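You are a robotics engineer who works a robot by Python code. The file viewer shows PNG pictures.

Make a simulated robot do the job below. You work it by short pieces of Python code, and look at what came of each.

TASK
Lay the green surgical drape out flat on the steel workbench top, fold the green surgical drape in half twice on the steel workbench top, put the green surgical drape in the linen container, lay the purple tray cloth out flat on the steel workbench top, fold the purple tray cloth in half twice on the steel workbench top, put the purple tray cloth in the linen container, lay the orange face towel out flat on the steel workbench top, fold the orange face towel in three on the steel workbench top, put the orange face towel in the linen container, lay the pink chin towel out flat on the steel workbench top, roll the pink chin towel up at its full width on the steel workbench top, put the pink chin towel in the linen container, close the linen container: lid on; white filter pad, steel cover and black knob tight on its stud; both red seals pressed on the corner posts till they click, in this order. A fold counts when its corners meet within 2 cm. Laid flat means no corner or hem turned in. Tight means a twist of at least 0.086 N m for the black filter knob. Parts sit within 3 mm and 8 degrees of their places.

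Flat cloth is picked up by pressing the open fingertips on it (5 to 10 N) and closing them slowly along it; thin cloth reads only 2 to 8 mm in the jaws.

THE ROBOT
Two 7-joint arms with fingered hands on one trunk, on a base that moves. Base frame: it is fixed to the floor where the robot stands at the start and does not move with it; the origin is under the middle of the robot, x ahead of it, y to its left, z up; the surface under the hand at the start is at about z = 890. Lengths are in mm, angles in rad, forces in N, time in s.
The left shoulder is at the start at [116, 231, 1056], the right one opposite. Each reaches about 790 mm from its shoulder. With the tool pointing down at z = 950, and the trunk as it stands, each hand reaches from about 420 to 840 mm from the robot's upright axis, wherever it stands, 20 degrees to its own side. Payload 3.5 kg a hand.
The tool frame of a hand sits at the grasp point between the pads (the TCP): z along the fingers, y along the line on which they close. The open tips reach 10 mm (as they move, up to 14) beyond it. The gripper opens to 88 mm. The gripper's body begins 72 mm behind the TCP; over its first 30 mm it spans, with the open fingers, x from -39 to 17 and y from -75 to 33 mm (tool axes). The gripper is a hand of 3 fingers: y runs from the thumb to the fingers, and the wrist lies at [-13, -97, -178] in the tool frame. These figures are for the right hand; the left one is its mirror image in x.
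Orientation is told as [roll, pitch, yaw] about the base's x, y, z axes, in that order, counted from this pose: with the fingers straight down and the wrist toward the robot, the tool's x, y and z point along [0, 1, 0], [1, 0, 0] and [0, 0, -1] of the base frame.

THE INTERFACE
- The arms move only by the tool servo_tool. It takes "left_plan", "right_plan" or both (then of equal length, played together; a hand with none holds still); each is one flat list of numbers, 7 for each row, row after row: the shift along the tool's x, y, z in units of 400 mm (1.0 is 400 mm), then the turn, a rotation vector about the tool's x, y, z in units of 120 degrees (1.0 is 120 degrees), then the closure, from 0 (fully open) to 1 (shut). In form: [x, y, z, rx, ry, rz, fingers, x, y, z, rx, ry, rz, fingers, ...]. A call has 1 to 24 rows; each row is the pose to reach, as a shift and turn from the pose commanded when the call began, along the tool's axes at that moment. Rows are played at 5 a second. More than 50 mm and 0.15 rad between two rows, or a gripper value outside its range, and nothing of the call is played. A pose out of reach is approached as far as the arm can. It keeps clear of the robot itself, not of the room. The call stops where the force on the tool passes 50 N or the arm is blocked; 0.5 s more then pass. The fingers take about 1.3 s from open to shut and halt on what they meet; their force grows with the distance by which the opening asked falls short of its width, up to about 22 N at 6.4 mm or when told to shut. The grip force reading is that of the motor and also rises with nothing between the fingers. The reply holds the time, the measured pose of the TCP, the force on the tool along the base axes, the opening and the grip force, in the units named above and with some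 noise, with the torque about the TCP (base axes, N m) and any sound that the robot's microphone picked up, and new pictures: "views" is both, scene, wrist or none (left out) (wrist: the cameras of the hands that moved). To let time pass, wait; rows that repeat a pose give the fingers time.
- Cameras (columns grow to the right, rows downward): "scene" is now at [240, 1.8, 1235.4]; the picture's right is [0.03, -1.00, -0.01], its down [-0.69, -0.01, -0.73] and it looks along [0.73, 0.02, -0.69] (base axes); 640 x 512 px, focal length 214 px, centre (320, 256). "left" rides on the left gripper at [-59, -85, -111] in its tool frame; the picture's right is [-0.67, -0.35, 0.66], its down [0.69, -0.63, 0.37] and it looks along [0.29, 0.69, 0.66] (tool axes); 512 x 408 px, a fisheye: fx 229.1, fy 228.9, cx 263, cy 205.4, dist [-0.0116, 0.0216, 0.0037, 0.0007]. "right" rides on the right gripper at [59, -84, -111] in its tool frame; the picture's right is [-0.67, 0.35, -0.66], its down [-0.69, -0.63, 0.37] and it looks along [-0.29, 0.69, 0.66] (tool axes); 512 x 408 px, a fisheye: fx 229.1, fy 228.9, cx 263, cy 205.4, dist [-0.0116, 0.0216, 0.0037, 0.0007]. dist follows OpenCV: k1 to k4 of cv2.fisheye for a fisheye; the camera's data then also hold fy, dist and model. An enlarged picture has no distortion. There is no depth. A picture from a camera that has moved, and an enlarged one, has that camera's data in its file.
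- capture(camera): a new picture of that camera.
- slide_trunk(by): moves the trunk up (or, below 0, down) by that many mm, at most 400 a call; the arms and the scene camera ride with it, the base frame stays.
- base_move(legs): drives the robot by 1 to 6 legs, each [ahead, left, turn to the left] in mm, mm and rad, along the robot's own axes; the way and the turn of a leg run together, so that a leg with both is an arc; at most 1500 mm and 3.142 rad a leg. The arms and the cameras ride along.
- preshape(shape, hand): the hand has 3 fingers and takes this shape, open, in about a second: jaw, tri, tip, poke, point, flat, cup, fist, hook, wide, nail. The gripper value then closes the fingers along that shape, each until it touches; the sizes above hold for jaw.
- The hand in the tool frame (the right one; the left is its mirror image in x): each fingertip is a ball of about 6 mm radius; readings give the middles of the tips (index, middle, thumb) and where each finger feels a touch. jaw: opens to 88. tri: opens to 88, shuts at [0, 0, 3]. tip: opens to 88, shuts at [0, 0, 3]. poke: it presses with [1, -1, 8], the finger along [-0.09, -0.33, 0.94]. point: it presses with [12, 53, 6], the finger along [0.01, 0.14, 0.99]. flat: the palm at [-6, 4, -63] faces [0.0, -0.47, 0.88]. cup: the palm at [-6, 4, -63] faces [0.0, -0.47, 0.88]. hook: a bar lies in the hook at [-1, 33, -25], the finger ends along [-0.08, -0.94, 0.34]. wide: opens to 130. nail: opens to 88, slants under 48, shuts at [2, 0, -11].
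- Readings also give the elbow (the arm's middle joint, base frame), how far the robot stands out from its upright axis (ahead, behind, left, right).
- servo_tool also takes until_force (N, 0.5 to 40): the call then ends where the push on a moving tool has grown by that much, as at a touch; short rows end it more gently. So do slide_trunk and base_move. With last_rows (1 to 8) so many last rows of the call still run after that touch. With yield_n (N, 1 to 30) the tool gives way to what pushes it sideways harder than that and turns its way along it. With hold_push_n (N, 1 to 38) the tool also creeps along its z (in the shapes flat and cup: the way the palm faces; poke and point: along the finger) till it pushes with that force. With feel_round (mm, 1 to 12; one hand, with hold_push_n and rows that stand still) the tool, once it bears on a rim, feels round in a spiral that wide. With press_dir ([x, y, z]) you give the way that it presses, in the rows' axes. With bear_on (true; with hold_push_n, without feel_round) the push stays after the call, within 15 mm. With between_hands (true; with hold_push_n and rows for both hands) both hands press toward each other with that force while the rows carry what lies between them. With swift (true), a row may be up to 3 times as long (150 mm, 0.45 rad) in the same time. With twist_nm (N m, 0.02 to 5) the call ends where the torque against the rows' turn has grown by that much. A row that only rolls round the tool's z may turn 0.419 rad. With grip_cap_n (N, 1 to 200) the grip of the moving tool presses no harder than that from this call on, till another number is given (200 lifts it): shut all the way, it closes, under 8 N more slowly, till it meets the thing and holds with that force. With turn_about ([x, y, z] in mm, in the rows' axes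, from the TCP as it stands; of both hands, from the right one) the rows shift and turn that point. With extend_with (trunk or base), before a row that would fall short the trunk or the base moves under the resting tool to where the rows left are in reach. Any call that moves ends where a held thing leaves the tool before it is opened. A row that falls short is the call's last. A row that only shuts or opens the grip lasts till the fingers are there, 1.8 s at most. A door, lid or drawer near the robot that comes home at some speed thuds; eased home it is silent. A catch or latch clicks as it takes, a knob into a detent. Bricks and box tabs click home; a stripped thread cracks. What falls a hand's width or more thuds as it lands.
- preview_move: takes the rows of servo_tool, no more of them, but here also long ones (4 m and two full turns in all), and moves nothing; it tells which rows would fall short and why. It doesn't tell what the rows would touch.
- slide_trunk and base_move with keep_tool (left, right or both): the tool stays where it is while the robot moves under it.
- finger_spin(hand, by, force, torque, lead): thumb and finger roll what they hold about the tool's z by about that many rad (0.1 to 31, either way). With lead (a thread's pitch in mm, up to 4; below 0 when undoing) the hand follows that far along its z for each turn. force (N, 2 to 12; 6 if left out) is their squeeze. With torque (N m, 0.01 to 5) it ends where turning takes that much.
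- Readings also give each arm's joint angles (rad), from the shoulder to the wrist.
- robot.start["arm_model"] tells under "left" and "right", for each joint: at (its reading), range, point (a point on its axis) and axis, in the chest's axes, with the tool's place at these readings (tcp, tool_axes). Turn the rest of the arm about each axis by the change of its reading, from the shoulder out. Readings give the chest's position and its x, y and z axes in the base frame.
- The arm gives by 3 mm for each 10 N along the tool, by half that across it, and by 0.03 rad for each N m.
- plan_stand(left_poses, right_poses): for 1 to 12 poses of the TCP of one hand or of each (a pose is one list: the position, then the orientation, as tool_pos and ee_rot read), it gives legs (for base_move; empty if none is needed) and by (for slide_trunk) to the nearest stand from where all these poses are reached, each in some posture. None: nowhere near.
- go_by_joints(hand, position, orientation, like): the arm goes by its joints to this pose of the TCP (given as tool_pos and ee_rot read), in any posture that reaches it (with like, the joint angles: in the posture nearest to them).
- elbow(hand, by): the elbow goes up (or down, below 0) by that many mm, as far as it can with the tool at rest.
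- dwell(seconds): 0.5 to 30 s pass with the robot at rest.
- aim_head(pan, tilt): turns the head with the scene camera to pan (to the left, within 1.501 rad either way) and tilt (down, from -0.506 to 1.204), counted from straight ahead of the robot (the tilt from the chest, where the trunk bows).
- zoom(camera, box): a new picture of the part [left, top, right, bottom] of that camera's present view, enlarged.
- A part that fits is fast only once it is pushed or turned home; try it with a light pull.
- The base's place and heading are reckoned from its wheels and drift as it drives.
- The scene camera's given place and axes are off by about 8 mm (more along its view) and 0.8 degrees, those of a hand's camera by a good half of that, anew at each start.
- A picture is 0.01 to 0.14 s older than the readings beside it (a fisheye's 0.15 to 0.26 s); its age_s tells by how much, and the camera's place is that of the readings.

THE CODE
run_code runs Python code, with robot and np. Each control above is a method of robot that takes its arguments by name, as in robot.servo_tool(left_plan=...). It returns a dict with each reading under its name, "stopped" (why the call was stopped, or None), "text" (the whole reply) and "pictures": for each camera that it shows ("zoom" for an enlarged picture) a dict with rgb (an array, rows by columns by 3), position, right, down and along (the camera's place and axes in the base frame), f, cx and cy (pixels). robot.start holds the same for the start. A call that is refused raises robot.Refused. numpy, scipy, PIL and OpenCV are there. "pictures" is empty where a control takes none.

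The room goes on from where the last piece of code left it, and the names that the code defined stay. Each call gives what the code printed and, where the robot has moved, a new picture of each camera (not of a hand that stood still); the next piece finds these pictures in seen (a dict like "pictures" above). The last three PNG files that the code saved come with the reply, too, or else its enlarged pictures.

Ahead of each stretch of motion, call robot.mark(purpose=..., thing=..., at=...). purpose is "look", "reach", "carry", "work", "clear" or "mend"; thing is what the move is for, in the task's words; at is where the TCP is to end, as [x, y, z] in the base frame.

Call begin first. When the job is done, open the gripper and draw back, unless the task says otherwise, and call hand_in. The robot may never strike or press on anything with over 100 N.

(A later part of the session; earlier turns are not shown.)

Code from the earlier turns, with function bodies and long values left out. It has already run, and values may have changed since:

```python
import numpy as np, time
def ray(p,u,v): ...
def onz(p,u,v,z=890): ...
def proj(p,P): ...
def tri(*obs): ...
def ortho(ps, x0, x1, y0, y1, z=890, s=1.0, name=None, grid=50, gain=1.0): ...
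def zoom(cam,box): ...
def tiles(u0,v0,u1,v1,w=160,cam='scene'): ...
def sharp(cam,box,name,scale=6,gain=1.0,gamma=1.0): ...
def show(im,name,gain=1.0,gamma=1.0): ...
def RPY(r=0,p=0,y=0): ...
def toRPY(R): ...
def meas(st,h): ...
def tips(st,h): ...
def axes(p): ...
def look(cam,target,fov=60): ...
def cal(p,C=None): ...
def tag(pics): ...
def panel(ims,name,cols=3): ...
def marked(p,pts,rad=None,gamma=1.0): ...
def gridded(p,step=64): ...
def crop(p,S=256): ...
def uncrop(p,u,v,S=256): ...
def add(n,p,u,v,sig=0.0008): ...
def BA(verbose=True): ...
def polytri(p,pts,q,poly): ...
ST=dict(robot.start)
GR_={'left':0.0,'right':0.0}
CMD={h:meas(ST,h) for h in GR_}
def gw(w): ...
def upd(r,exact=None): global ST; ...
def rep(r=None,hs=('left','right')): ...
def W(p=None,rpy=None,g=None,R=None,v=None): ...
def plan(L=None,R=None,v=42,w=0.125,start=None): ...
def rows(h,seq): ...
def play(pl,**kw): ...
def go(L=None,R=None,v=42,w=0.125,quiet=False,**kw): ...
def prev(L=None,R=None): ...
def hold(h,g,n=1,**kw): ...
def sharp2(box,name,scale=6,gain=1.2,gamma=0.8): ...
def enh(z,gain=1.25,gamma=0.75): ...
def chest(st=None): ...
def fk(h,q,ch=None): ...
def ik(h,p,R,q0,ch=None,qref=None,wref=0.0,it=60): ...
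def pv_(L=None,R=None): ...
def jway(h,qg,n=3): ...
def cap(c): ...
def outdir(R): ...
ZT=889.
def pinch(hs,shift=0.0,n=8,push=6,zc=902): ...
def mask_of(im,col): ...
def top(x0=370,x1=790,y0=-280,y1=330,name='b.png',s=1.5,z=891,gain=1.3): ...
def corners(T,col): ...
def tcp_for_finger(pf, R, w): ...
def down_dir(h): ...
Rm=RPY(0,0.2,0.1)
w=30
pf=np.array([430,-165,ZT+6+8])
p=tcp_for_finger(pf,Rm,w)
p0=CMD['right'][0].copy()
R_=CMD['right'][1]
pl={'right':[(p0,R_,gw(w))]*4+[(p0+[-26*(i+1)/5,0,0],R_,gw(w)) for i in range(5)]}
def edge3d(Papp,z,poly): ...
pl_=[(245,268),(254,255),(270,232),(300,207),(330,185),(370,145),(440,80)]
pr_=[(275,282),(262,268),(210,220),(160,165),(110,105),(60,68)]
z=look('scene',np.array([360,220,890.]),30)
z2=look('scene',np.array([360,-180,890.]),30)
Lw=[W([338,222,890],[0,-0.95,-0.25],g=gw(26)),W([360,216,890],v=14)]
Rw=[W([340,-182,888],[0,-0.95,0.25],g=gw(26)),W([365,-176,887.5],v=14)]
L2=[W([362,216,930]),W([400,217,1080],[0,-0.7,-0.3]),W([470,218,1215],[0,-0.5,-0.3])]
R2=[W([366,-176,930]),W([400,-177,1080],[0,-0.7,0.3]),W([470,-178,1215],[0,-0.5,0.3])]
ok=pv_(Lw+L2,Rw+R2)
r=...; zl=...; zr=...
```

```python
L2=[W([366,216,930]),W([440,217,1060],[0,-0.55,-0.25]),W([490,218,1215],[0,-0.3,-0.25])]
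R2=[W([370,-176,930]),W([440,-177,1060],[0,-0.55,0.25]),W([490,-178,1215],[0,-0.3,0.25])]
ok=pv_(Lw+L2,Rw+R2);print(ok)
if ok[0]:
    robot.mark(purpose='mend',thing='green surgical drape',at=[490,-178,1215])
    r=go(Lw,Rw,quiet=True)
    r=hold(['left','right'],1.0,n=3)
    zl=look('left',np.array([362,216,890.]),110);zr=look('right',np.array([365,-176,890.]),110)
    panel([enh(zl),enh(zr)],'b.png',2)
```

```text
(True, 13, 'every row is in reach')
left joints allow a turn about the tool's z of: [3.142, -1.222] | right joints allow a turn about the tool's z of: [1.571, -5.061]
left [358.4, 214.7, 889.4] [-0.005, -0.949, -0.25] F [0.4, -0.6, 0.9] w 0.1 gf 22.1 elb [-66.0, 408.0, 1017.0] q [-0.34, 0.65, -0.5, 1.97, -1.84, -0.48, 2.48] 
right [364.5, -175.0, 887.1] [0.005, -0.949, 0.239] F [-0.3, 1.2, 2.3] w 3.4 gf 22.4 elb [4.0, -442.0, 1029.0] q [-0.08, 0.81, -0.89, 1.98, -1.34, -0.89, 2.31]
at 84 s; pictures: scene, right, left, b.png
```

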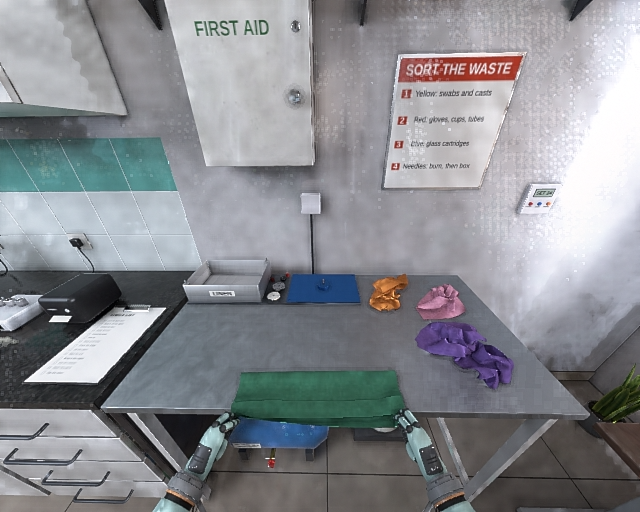

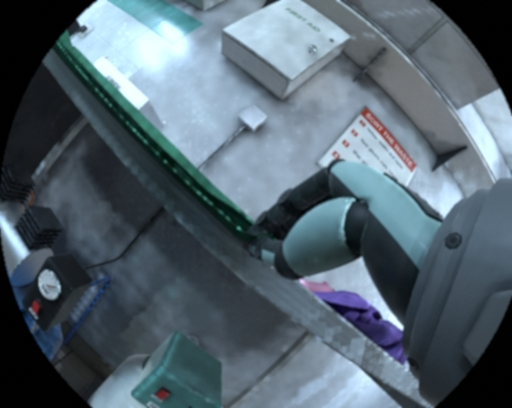

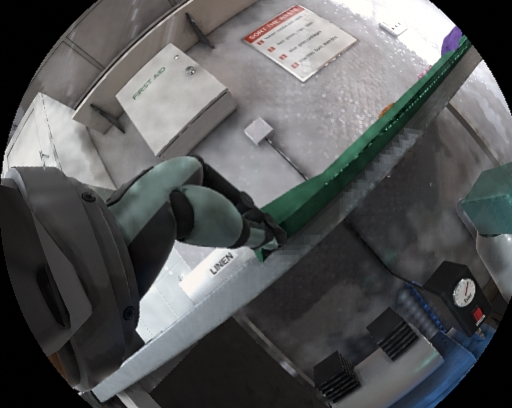

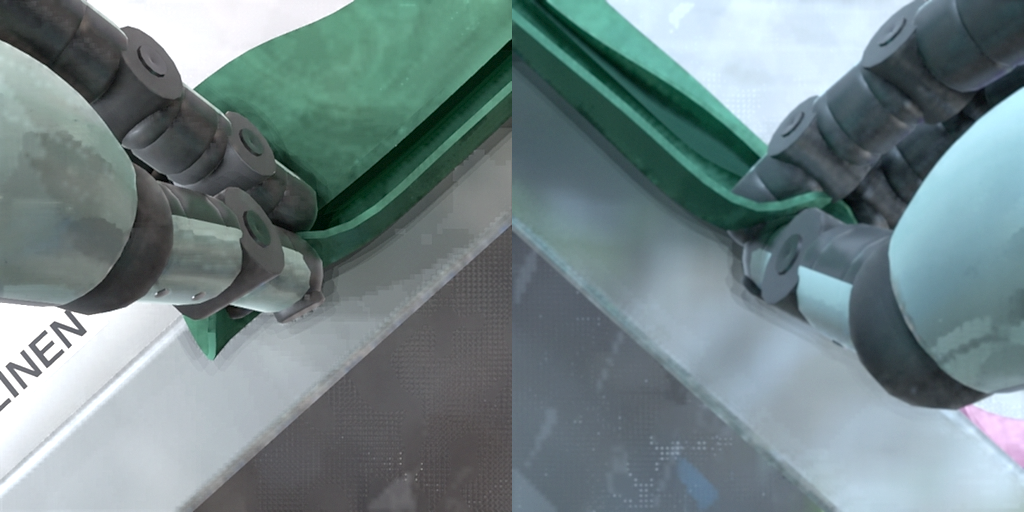

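```python
r=go(L2,R2,v=36)
H1=sharp2([170,210,450,400],'a.png',3)
```

```text
left joints allow a turn about the tool's z of: [2.094, -1.047] | right joints allow a turn about the tool's z of: [1.047, -2.094]
left [491.6, 217.0, 1215.7] [0.0, -0.296, -0.25] F [0.4, -2.0, -0.8] w 0.1 gf 21.8 elb [204.0, 489.0, 1256.0] q [1.01, 1.28, -0.52, 2.16, 1.49, -1.5, 1.27] 
right [489.5, -181.5, 1215.9] [0.001, -0.3, 0.243] F [0.4, 1.7, -1.0] w 1.5 gf 21.9 elb [232.0, -471.0, 1253.0] q [1.11, 1.18, -0.61, 2.18, 1.46, -1.61, 1.41]
at 89 s; pictures: scene, right, left, a.png
```

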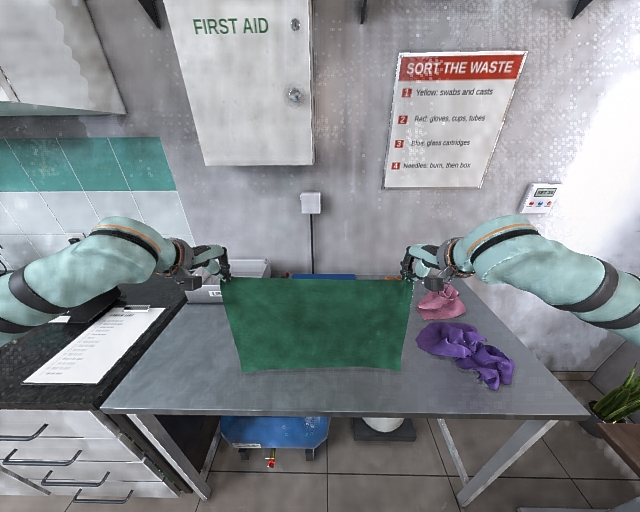

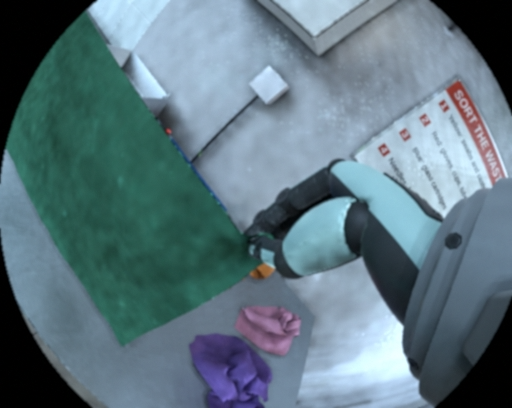

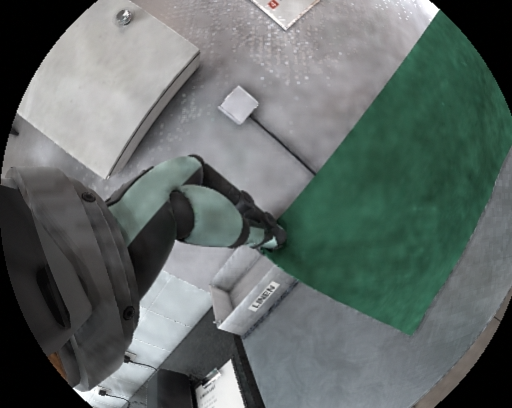

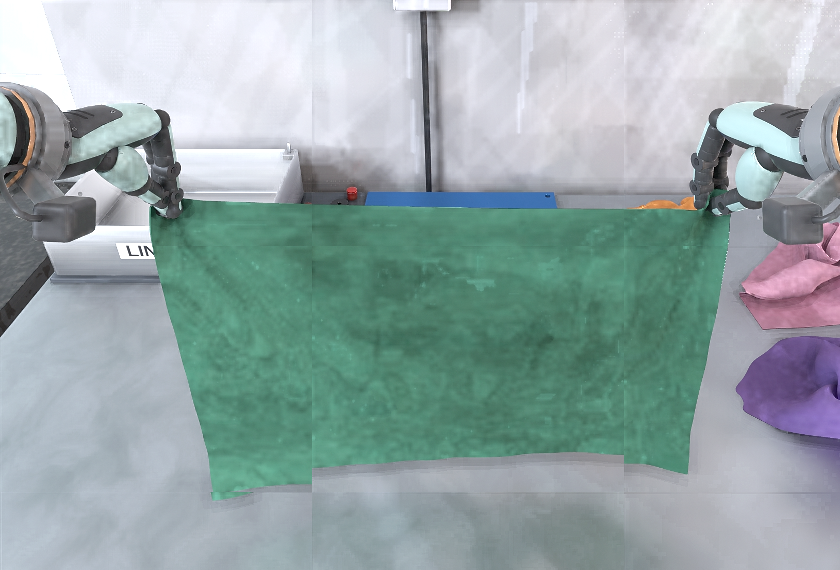

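```python
time.sleep(1.5)
s=zoom('scene',[200,270,430,410]);s['cam']='scene';s['B']=axes(s)
zl=look('left',np.array([490,235,935.]),90);zr=look('right',np.array([490,-195,935.]),90)
panel([enh(s),enh(zl),enh(zr)],'a.png',3)
```

```text
at 90 s; pictures: a.png
```

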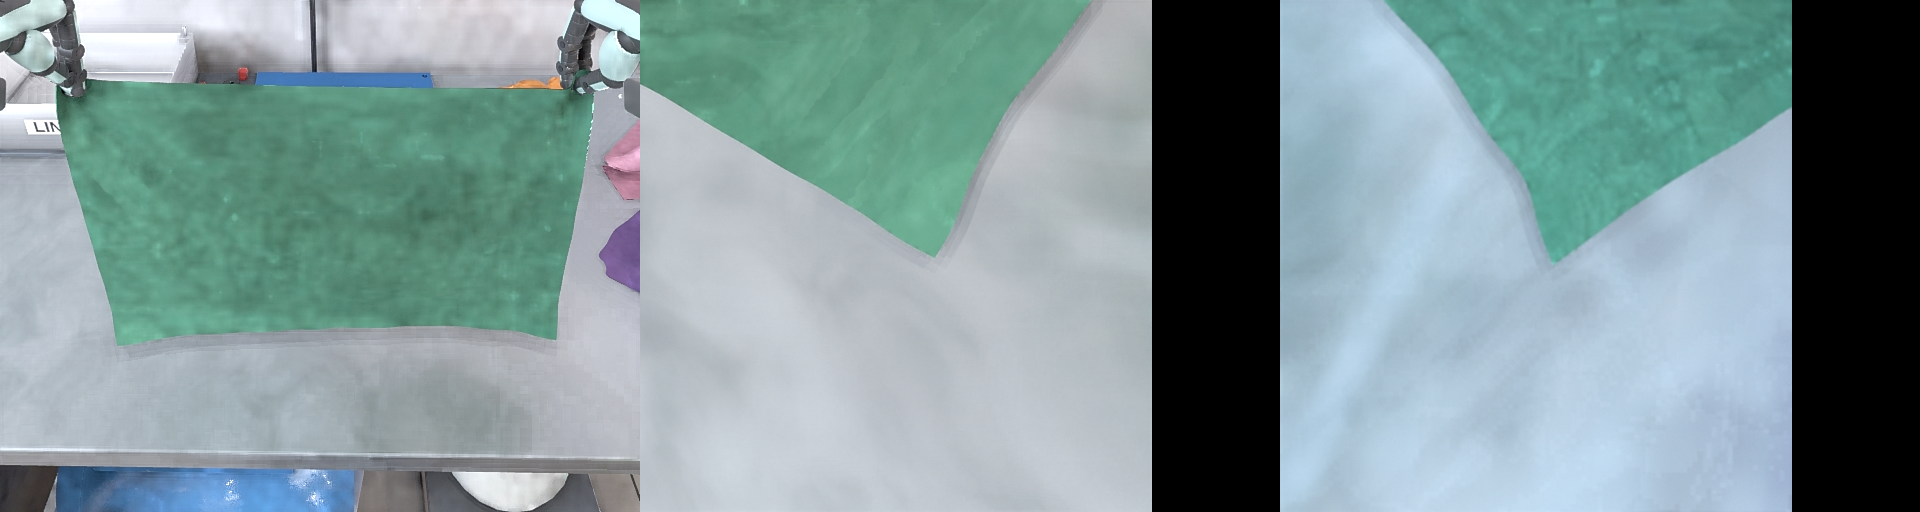

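```python
print(tri((cal(s),118,346),(cal(zl),295,258)),tri((cal(s),556,340),(cal(zr),275,263)))
def both(pts,yl,yr,yaw=0.25):
    return [W([x,yl,z],[0,p,-yaw]) for x,z,p in pts],[W([x,yr,z],[0,p,yaw]) for x,z,p in pts]
Lw,Rw=both([(490,1182,-0.3),(530,1145,-0.3),(600,1078,-0.3),(645,1028,-0.35),(620,1012,-0.45),(560,985,-0.6)],217,-178)
ok=pv_(Lw,Rw);print(ok)
if ok[0]:
    robot.mark(purpose='work',thing='green surgical drape',at=[560,-178,985])
    r=go(Lw,Rw,v=24)
    T=top(400,720)
```

```text
(array([459.7, 225.3, 923.3]), [0.2, 0.2]) (array([ 467.1, -203.5,  928.8]), [0.9, 0.9])
(True, 10, 'every row is in reach')
left joints allow a turn about the tool's z of: [5.061, -1.396] | right joints allow a turn about the tool's z of: [1.396, -5.236]
left [559.2, 216.1, 984.0] [-0.003, -0.6, -0.248] F [0.4, -1.3, -0.8] w 0.1 gf 22.0 elb [148.0, 437.0, 1053.0] q [0.39, 0.78, -0.5, 1.86, 0.33, -0.73, 0.96] 
right [559.9, -180.3, 986.5] [0.001, -0.6, 0.244] F [0.8, 0.4, -0.2] w 1.3 gf 21.5 elb [170.0, -422.0, 1056.0] q [0.46, 0.75, -0.6, 1.87, 0.24, -0.83, 1.11]
at 94 s; pictures: scene, right, left, b.png
```

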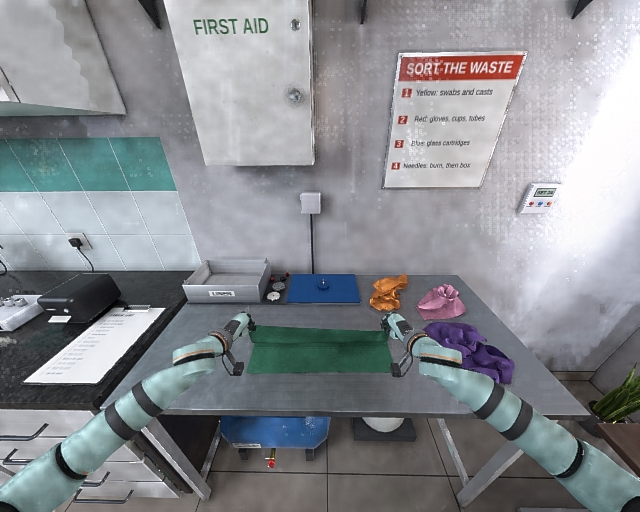

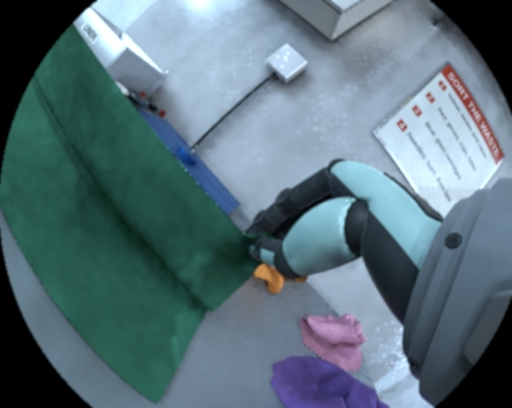

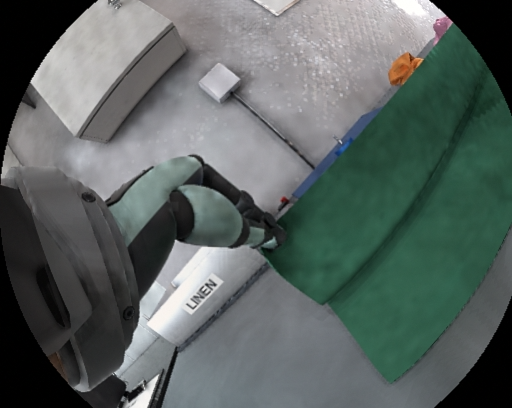

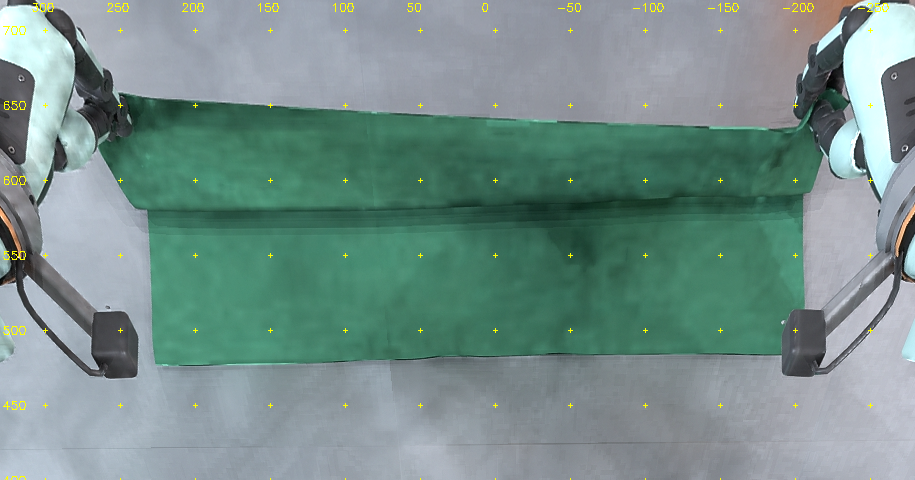

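```python
Lw=[W([520,212,950],[0,-0.7,-0.25]),W([484,210,912],[0,-0.8,-0.25])];Rw=[W([530,-184,950],[0,-0.7,0.25]),W([502,-186,912],[0,-0.8,0.25])]
r=go(Lw,Rw,v=18)
T=top(420,680)
zl=look('left',np.array([480,220,895.]),110);zr=look('right',np.array([490,-195,895.]),110)
panel([enh(zl),enh(zr)],'a.png',2)
```

```text
left joints allow a turn about the tool's z of: [4.538, -0.698] | right joints allow a turn about the tool's z of: [0.873, -4.712]
left [483.9, 210.2, 911.9] [-0.003, -0.796, -0.254] F [0.9, -1.5, 0.2] w 0.1 gf 21.7 elb [31.0, 379.0, 983.0] q [-0.02, 0.5, -0.34, 1.87, -0.27, -0.28, 0.87] 
right [500.7, -187.3, 911.6] [-0.002, -0.797, 0.246] F [-0.2, 1.7, 0.1] w 1.3 gf 21.9 elb [59.0, -375.0, 985.0] q [0.07, 0.52, -0.44, 1.82, -0.48, -0.37, 1.15]
at 97 s; pictures: scene, right, left, b.png, a.png
```

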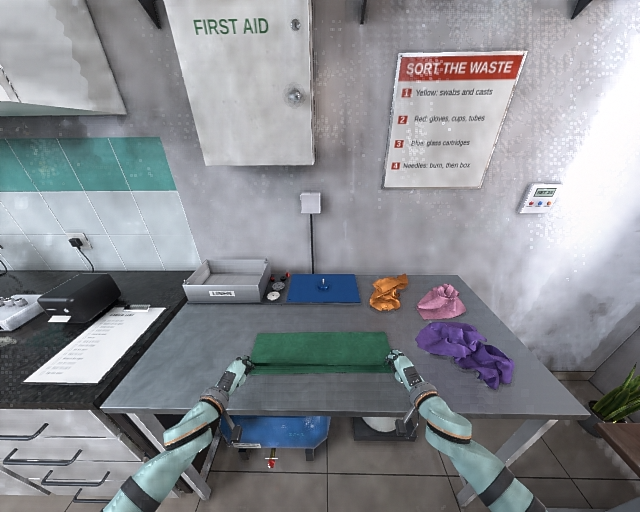

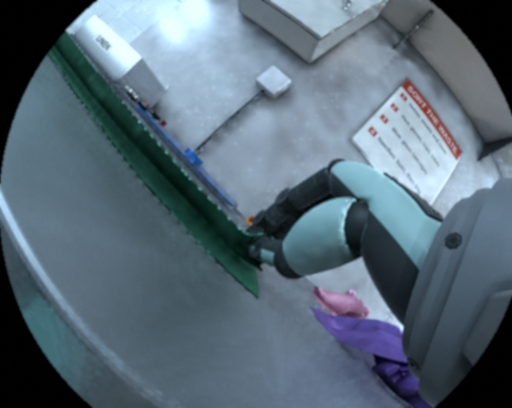

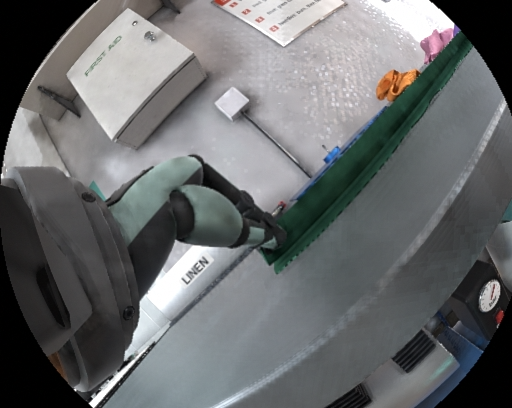

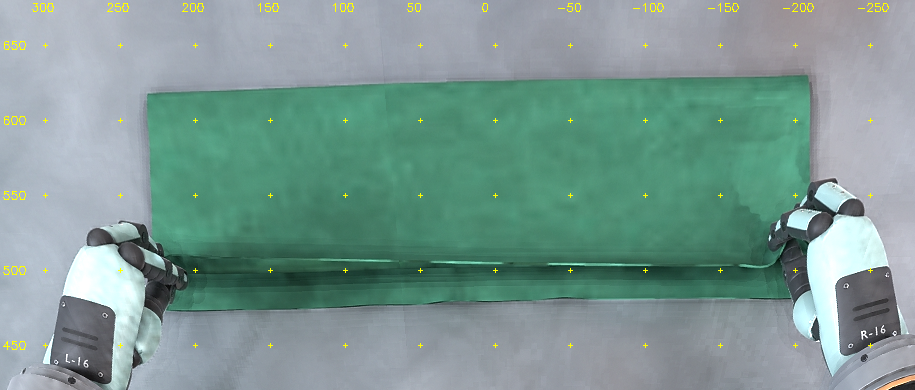

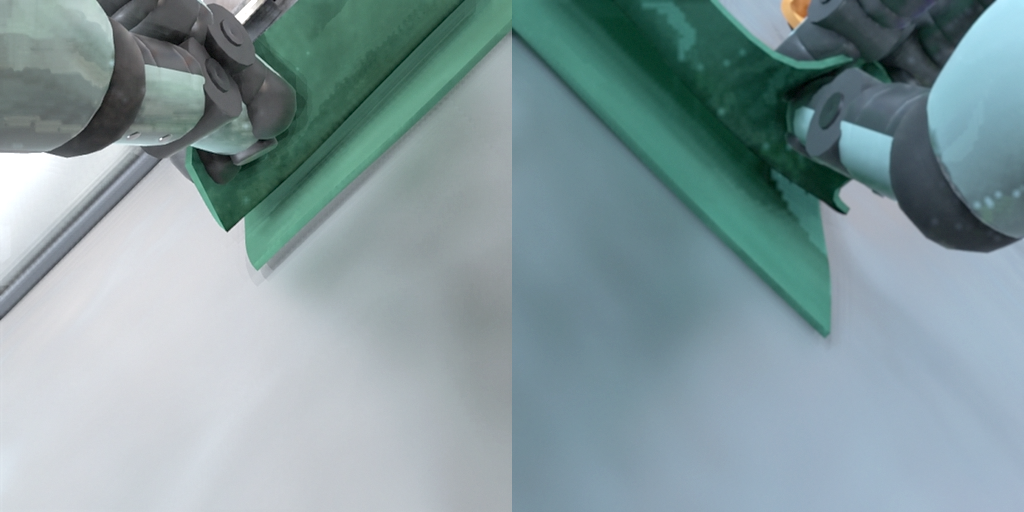

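```python
r=go([W([478,211,908])],[W([495,-186,909])],v=10,quiet=True)
robot.mark(purpose='clear',thing='green surgical drape',at=[455,-215,960])
r=go([W([468,213,915],g=gw(26)),W()],[W([490,-187,915],g=gw(26)),W()],quiet=True)
r=hold(['left','right'],gw(26),n=1)
r=go([W([445,232,918],v=15),W([440,262,965],[0,-0.45,-0.2])],[W([462,-206,918],v=15),W([452,-232,965],[0,-0.45,0.2])])
T=top(420,680);c0=corners(T,'green')
zl=look('left',np.array([480,220,895.]),90);zr=look('right',np.array([490,-195,895.]),90)
panel([enh(zl),enh(zr)],'a.png',2)
```

```text
left joints allow a turn about the tool's z of: [4.538, -0.698] | right joints allow a turn about the tool's z of: [0.873, -4.712]
left [467.4, 212.6, 914.7] [-0.001, -0.796, -0.254] F [-0.5, 0.0, 0.7] w 27.7 gf 0.0 elb [14.0, 383.0, 987.0] q [-0.08, 0.52, -0.33, 1.92, -0.27, -0.28, 0.86] 
right [489.2, -188.7, 914.2] [-0.002, -0.796, 0.25] F [0.0, -0.8, 0.2] w 25.4 gf 0.0 elb [47.0, -382.0, 990.0] q [0.03, 0.53, -0.44, 1.87, -0.47, -0.38, 1.15] 
left joints allow a turn about the tool's z of: [0.698, -1.571] | right joints allow a turn about the tool's z of: [1.571, -0.873]
left [439.2, 262.2, 964.4] [-0.005, -0.449, -0.206] F [0.2, 0.1, -0.5] w 27.7 gf 0.0 elb [54.0, 485.0, 1079.0] q [0.05, 0.99, -0.38, 2.22, 0.41, -0.89, 1.06] 
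right [451.2, -233.7, 965.9] [-0.001, -0.445, 0.198] F [0.2, -0.9, 0.3] w 25.2 gf 0.0 elb [87.0, -482.0, 1078.0] q [0.18, 0.98, -0.52, 2.21, 0.35, -0.99, 1.21] 
{'NL': [421.0, 276.0], 'NR': [467.0, -150.0], 'FL': [564.0, 302.0], 'FR': [615.0, -138.0]} area 64326
at 102 s; pictures: scene, right, left, b.png, a.png
```

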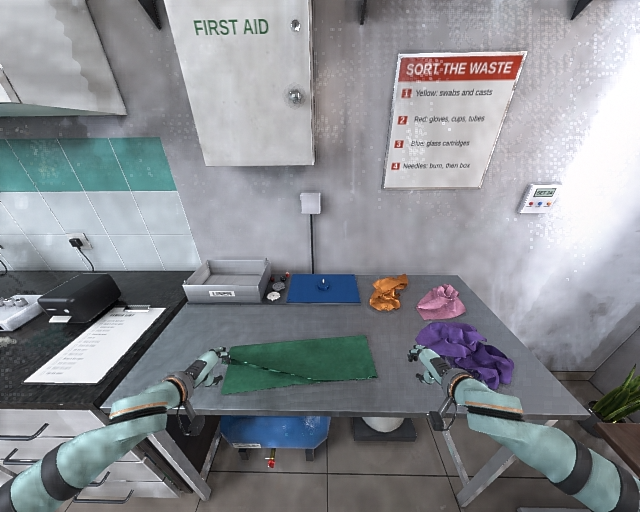

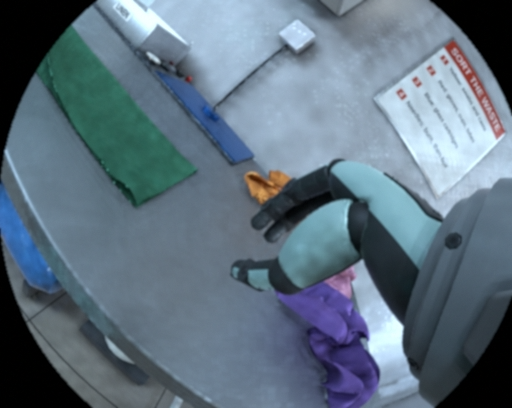

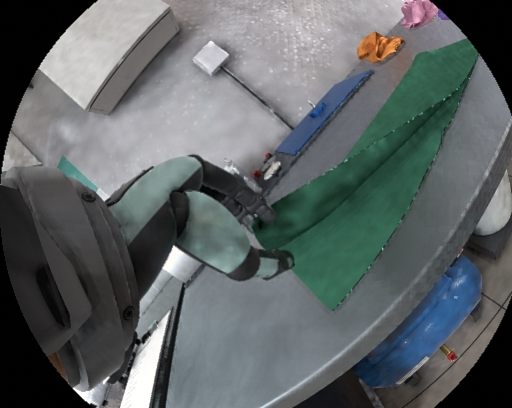

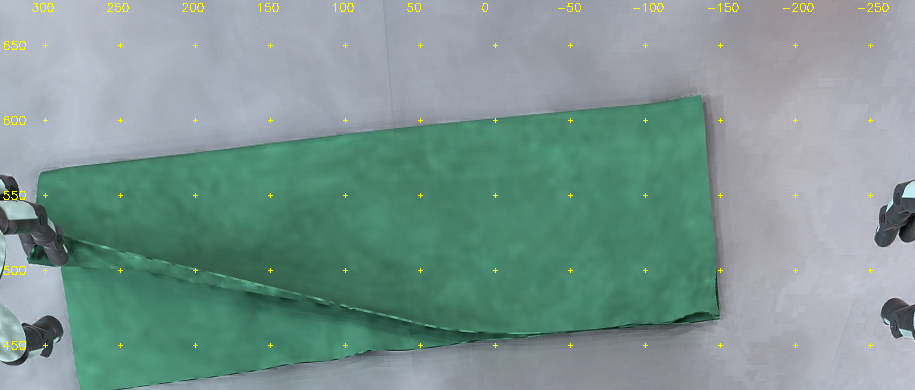

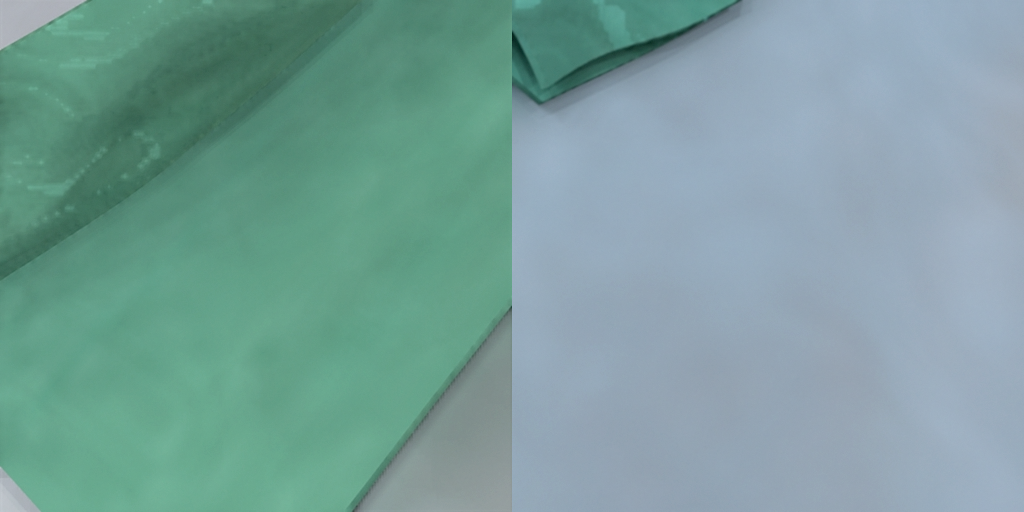

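```python
t=tips(ST,'left');print(t,ST['left_fingertips'])
P=t[:2].mean(0)
panel([enh(look('left',P,70),1.5),enh(look('right',P,36),1.5),enh(look('scene',P,24),1.5)],'a.png',3)
```

```text
[[456.5 253.8 970.4]
 [459.3 267.5 970.9]
 [423.  266.  953.6]] [[-4.7, 19.4, 2.7], [9.3, 19.6, 2.2], [0.4, -19.7, 2.5]]
at 102 s; pictures: a.png
```

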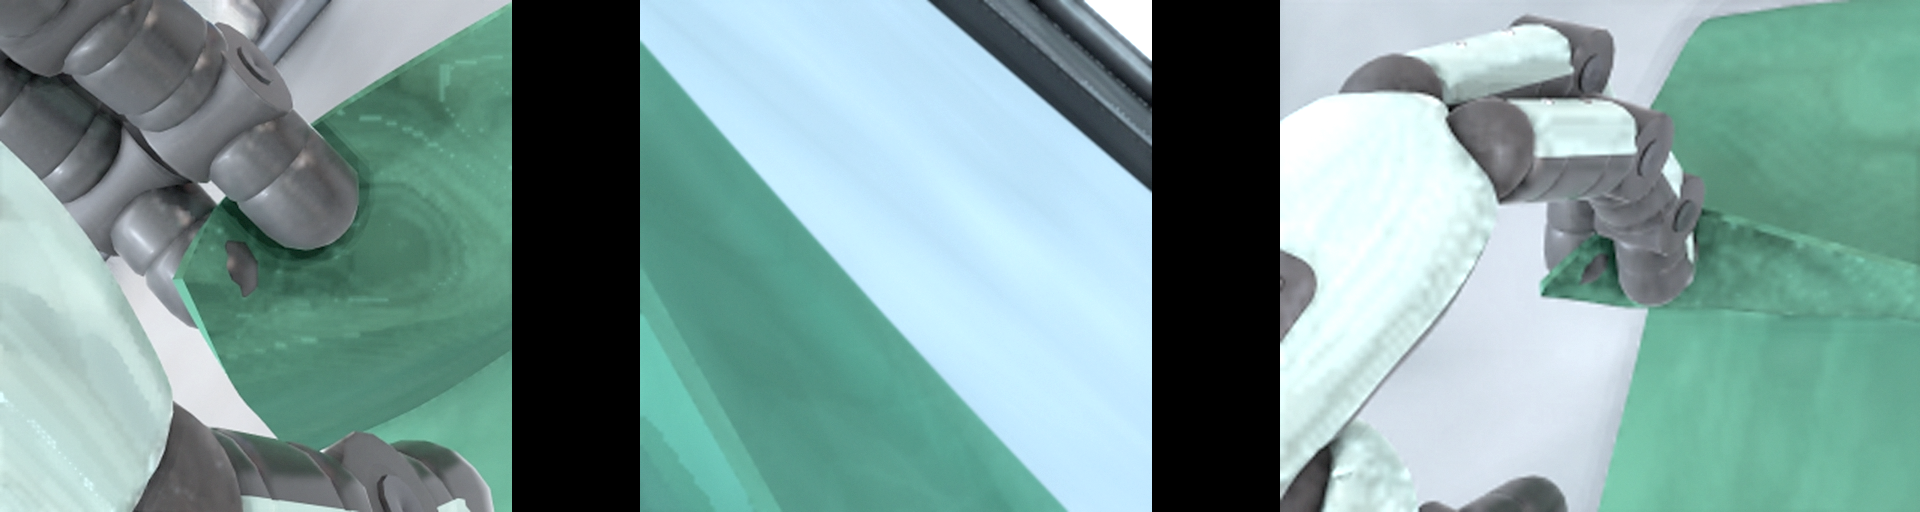

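```python
T=top(370,680,-200,350,name=None);c0=corners(T,'green')
tgt=np.array([c0['NL'][0]+6,c0['NL'][1]-11,905.])
Rm=RPY(0,0.0,-0.1)
pf0=tips(ST,'left')[:2].mean(0)
Lw=[W(tcp_for_finger(pf0*0.5+tgt*0.5+[0,0,4],RPY(0,-0.22,-0.15),57),[0,-0.22,-0.15],g=gw(57)),W(tcp_for_finger(tgt,Rm,88),R=Rm,g=0.0)]
ok=pv_(Lw);print(ok,tgt)
if ok[0]:
    robot.mark(purpose='mend',thing='green surgical drape',at=Lw[-1]['p'].tolist())
    r=go(Lw,v=14)
    a=look('left',tgt,90)
    r=upd(robot.preshape(shape='tip',hand='left'));GR_['left']=0.0;rep(r,['left']);print(ST['left_fingertips'])
    b=look('left',tgt,90)
    T=top(370,680,-200,350)
    panel([enh(a),enh(b)],'a.png',2)
```

```text
{'NL': [418.0, 274.0], 'NR': [467.0, -150.0], 'FL': [564.0, 302.0], 'FR': [615.0, -138.0]} area 64365
(True, 6, 'every row is in reach') [423.7 263.3 905. ]
left joints allow a turn about the tool's z of: [5.061, -1.571]
left [373.2, 266.4, 908.1] [-0.005, 0.0, -0.103] F [-0.8, 0.2, -0.4] w 86.5 gf 0.0 elb [73.0, 488.0, 1087.0] q [0.11, 1.03, -0.48, 2.25, 0.84, -1.37, 1.22] 
left [373.7, 268.5, 908.8] [-0.005, -0.002, -0.103] F [1.0, -0.2, -0.3] w 83.0 gf 0.0 elb [71.0, 491.0, 1088.0] q [0.11, 1.03, -0.48, 2.25, 0.84, -1.37, 1.22] 
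[[0.1, 48.4, 1.7], [7.4, -3.3, -34.9], [0.1, -50.0, 1.0]]
at 105 s; pictures: scene, left, b.png, a.png
```

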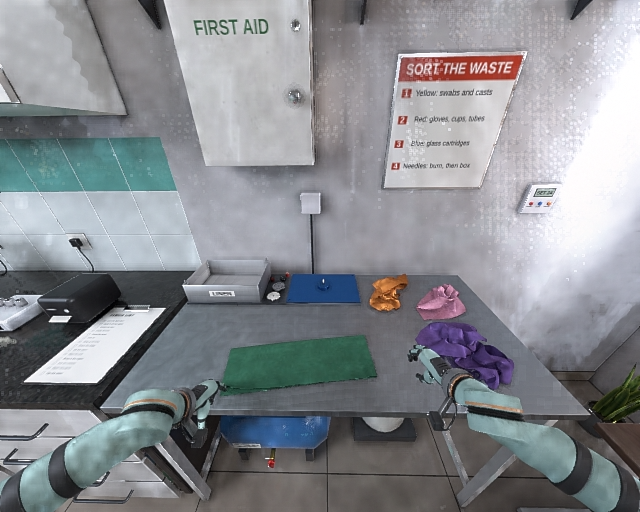

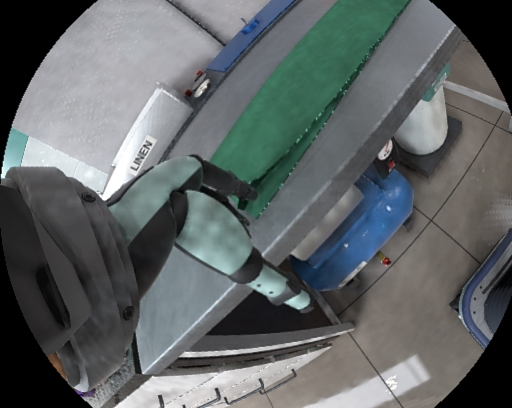

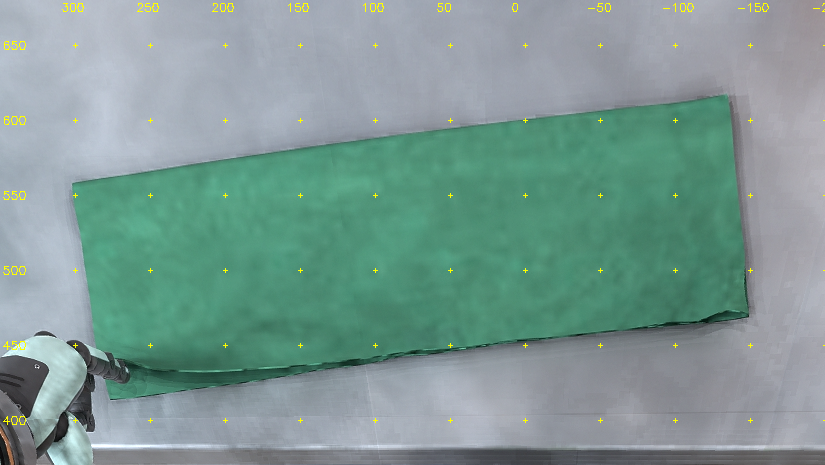

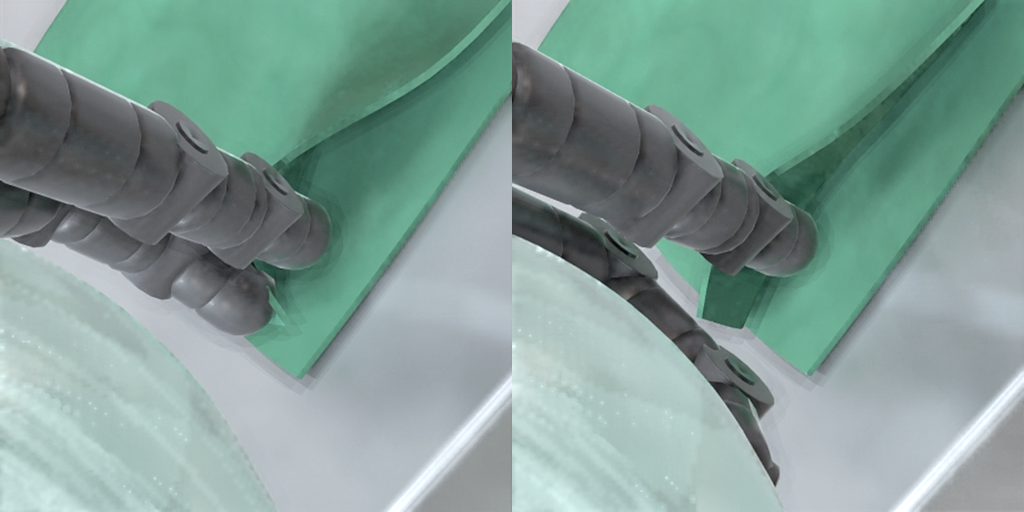

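```python
robot.mark(purpose='clear',thing='green surgical drape',at=[365,275,965])
p=CMD['left'][0]
r=go([W(p+[-22,2,2],v=14),W(p+[-10,12,50]),W([470,290,965],[0,-0.03,-0.9])],quiet=True)
r=upd(robot.preshape(shape='jaw',hand='left'));GR_['left']=0.0
T=top(370,680,-200,350);c0=corners(T,'green')
panel([enh(look('left',np.array([425,275,895.]),90)),enh(look('scene',np.array([425,275,895.]),30))],'a.png',2)
```

```text
{'NL': [413.0, 276.0], 'NR': [468.0, -150.0], 'FL': [550.0, 300.0], 'FR': [616.0, -135.0]} area 64108
at 108 s; pictures: scene, left, b.png, a.png
```

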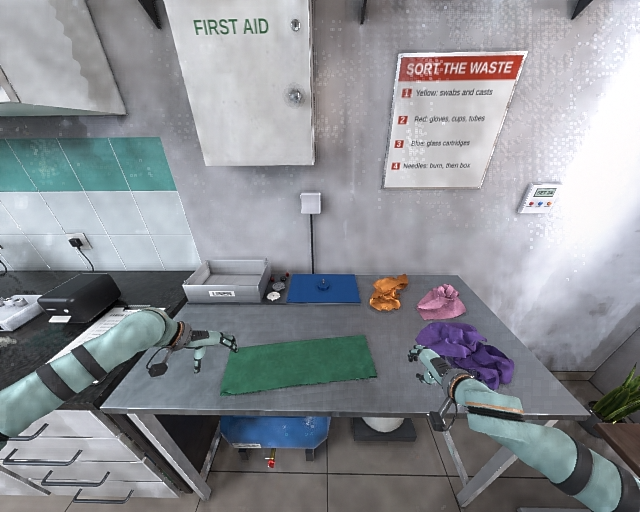

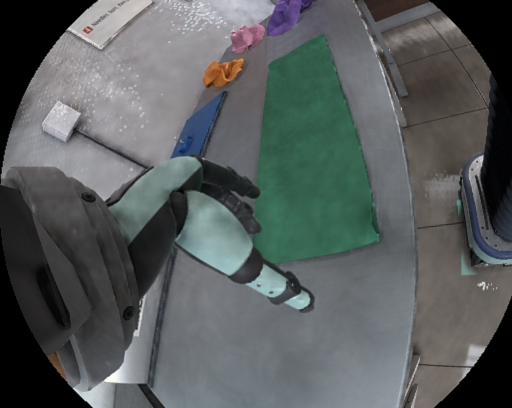

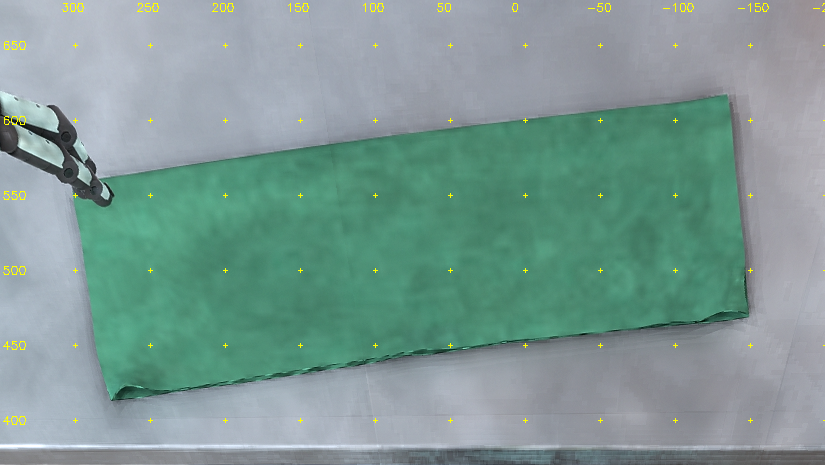

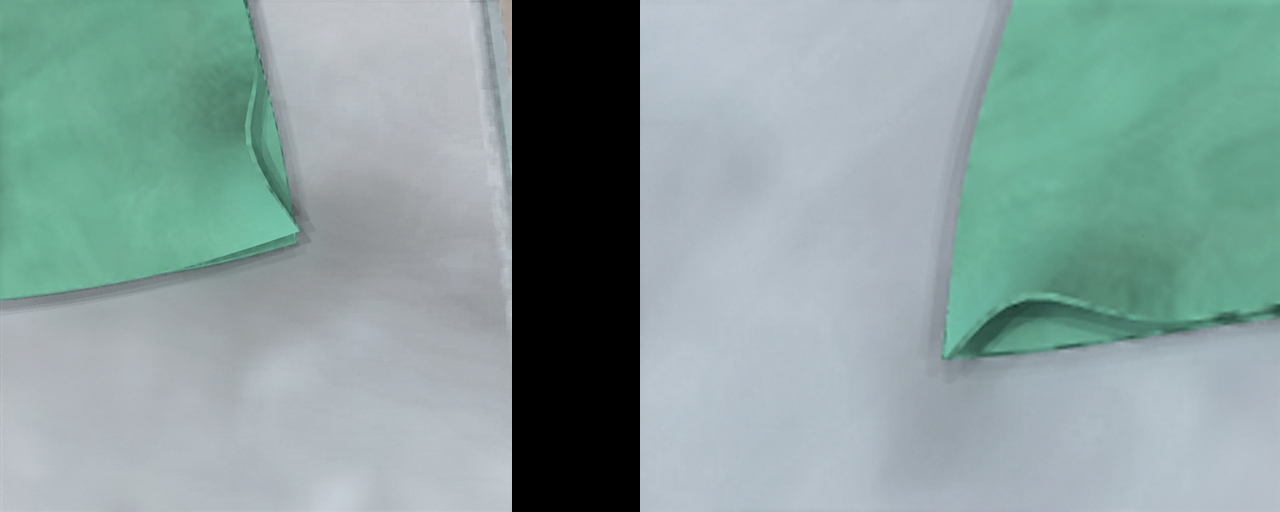

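```python
M=np.array([486,289.]);a=np.array([0.175,-0.985]);yaw=np.arctan2(a[1],a[0]);pp=M+a*34
Lw=[W([pp[0],pp[1],925],[0,-0.03,yaw],g=gw(40))]
L2=[W([pp[0],pp[1],900]),W([485,270,1100],[0,-0.2,-1.5]),W([490,290,1320],[0,-0.3,-1.57]),W([490,240,1250]),W([490,70,1090]),W([490,270,905],[0,-0.1,-1.57])]
ok=pv_(Lw+L2);print(ok)
if ok[0]:
    robot.mark(purpose='reach',thing='green surgical drape',at=[pp[0],pp[1],900])
    r=go(Lw,quiet=True)
    r=pinch(['left'],shift=10,n=9,zc=905)
    panel([enh(look('left',np.array(ST['left_tool_pos']),200)),enh(look('scene',np.array(ST['left_tool_pos']),70))],'a.png',2)
```

```text
(False, 38, 'left hand would fall short: row 11, 12, 13 (row 11: joint 5 at its end (1 is at the shoulder); short by 4.0 mm and 0.0 rad; another posture of the arm reaches the last pose; with extend_with the robot looks for a place from which ')
at 108 s; pictures: scene
```

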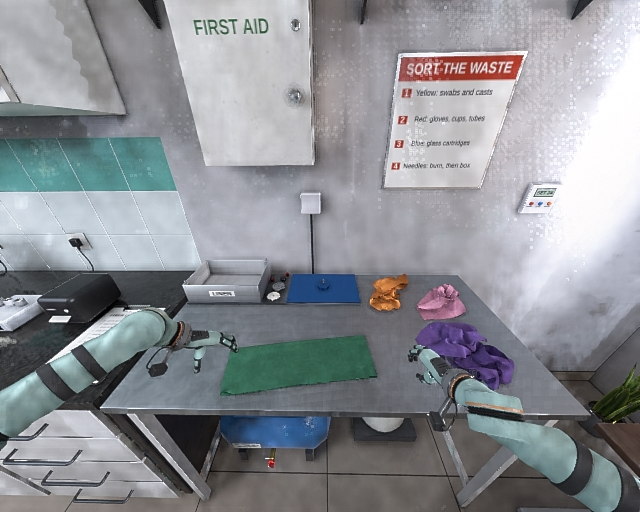

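```python
L2=[W([pp[0],pp[1],900]),W([485,215,1100],[0,-0.1,-1.45]),W([490,200,1320],[0,-0.1,-1.5]),W([490,150,1250]),W([490,-20,1090],[0,-0.1,-1.57]),W([490,170,905],[0,-0.1,-1.57])]
ok=pv_(Lw+L2);print(ok)
if ok[0]:
    robot.mark(purpose='reach',thing='green surgical drape',at=[pp[0],pp[1],900])
    r=go(Lw,quiet=True)
    r=pinch(['left'],shift=10,n=9,zc=905)
    panel([enh(look('left',np.array(ST['left_tool_pos']),200)),enh(look('scene',np.array(ST['left_tool_pos']),70))],'a.png',2)
```

```text
(True, 38, 'every row is in reach')
left joints allow a turn about the tool's z of: [3.316, -3.491]
left [494.7, 241.4, 900.3] [0.003, -0.037, -1.401] F [0.2, 0.2, 6.0] w 8.2 gf 21.6 elb [216.0, 430.0, 1104.0] q [0.67, 0.83, -0.61, 1.32, 2.04, -1.42, -0.75]
at 114 s; pictures: scene, left, a.png
```

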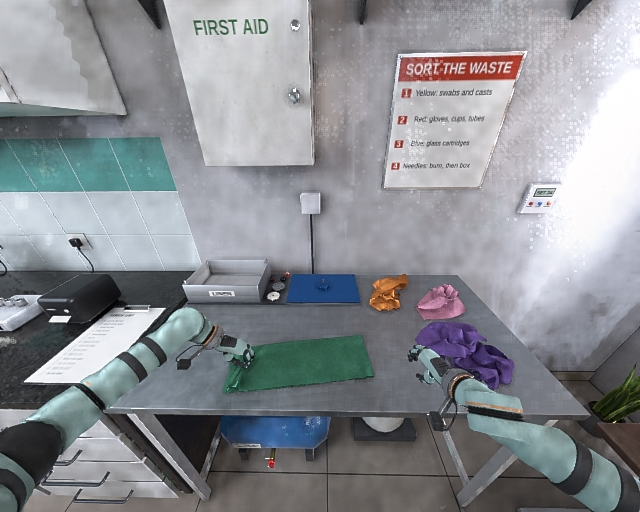

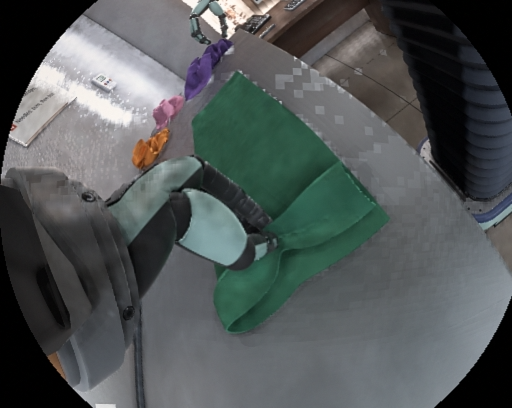

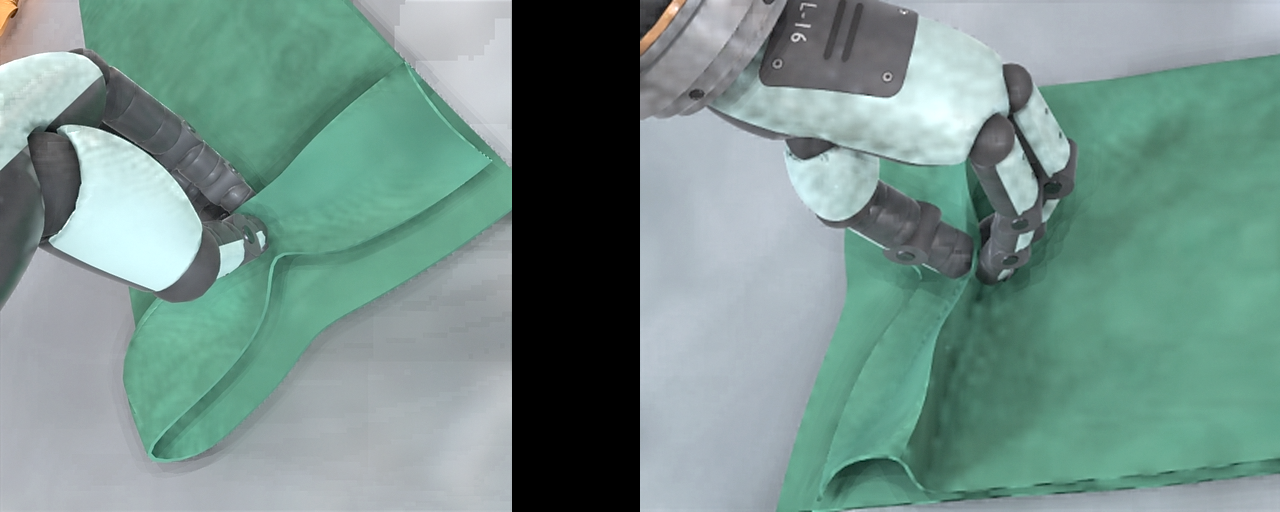

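```python
robot.mark(purpose='work',thing='green surgical drape',at=[490,200,1320])
r=go([W([493,238,950],[0,-0.05,-1.42])],v=18)
panel([enh(look('left',np.array(ST['left_tool_pos'])+[0,0,-30],200)),enh(look('scene',np.array(ST['left_tool_pos'])+[0,0,-30],70))],'a.png',2)
```

```text
left joints allow a turn about the tool's z of: [3.491, -2.443]
left [494.1, 238.6, 951.4] [0.001, -0.046, -1.413] F [0.2, -0.9, 0.3] w 4.5 gf 22.3 elb [218.0, 444.0, 1124.0] q [0.71, 0.91, -0.6, 1.43, 2.11, -1.47, -0.64]
at 116 s; pictures: scene, left, a.png
```

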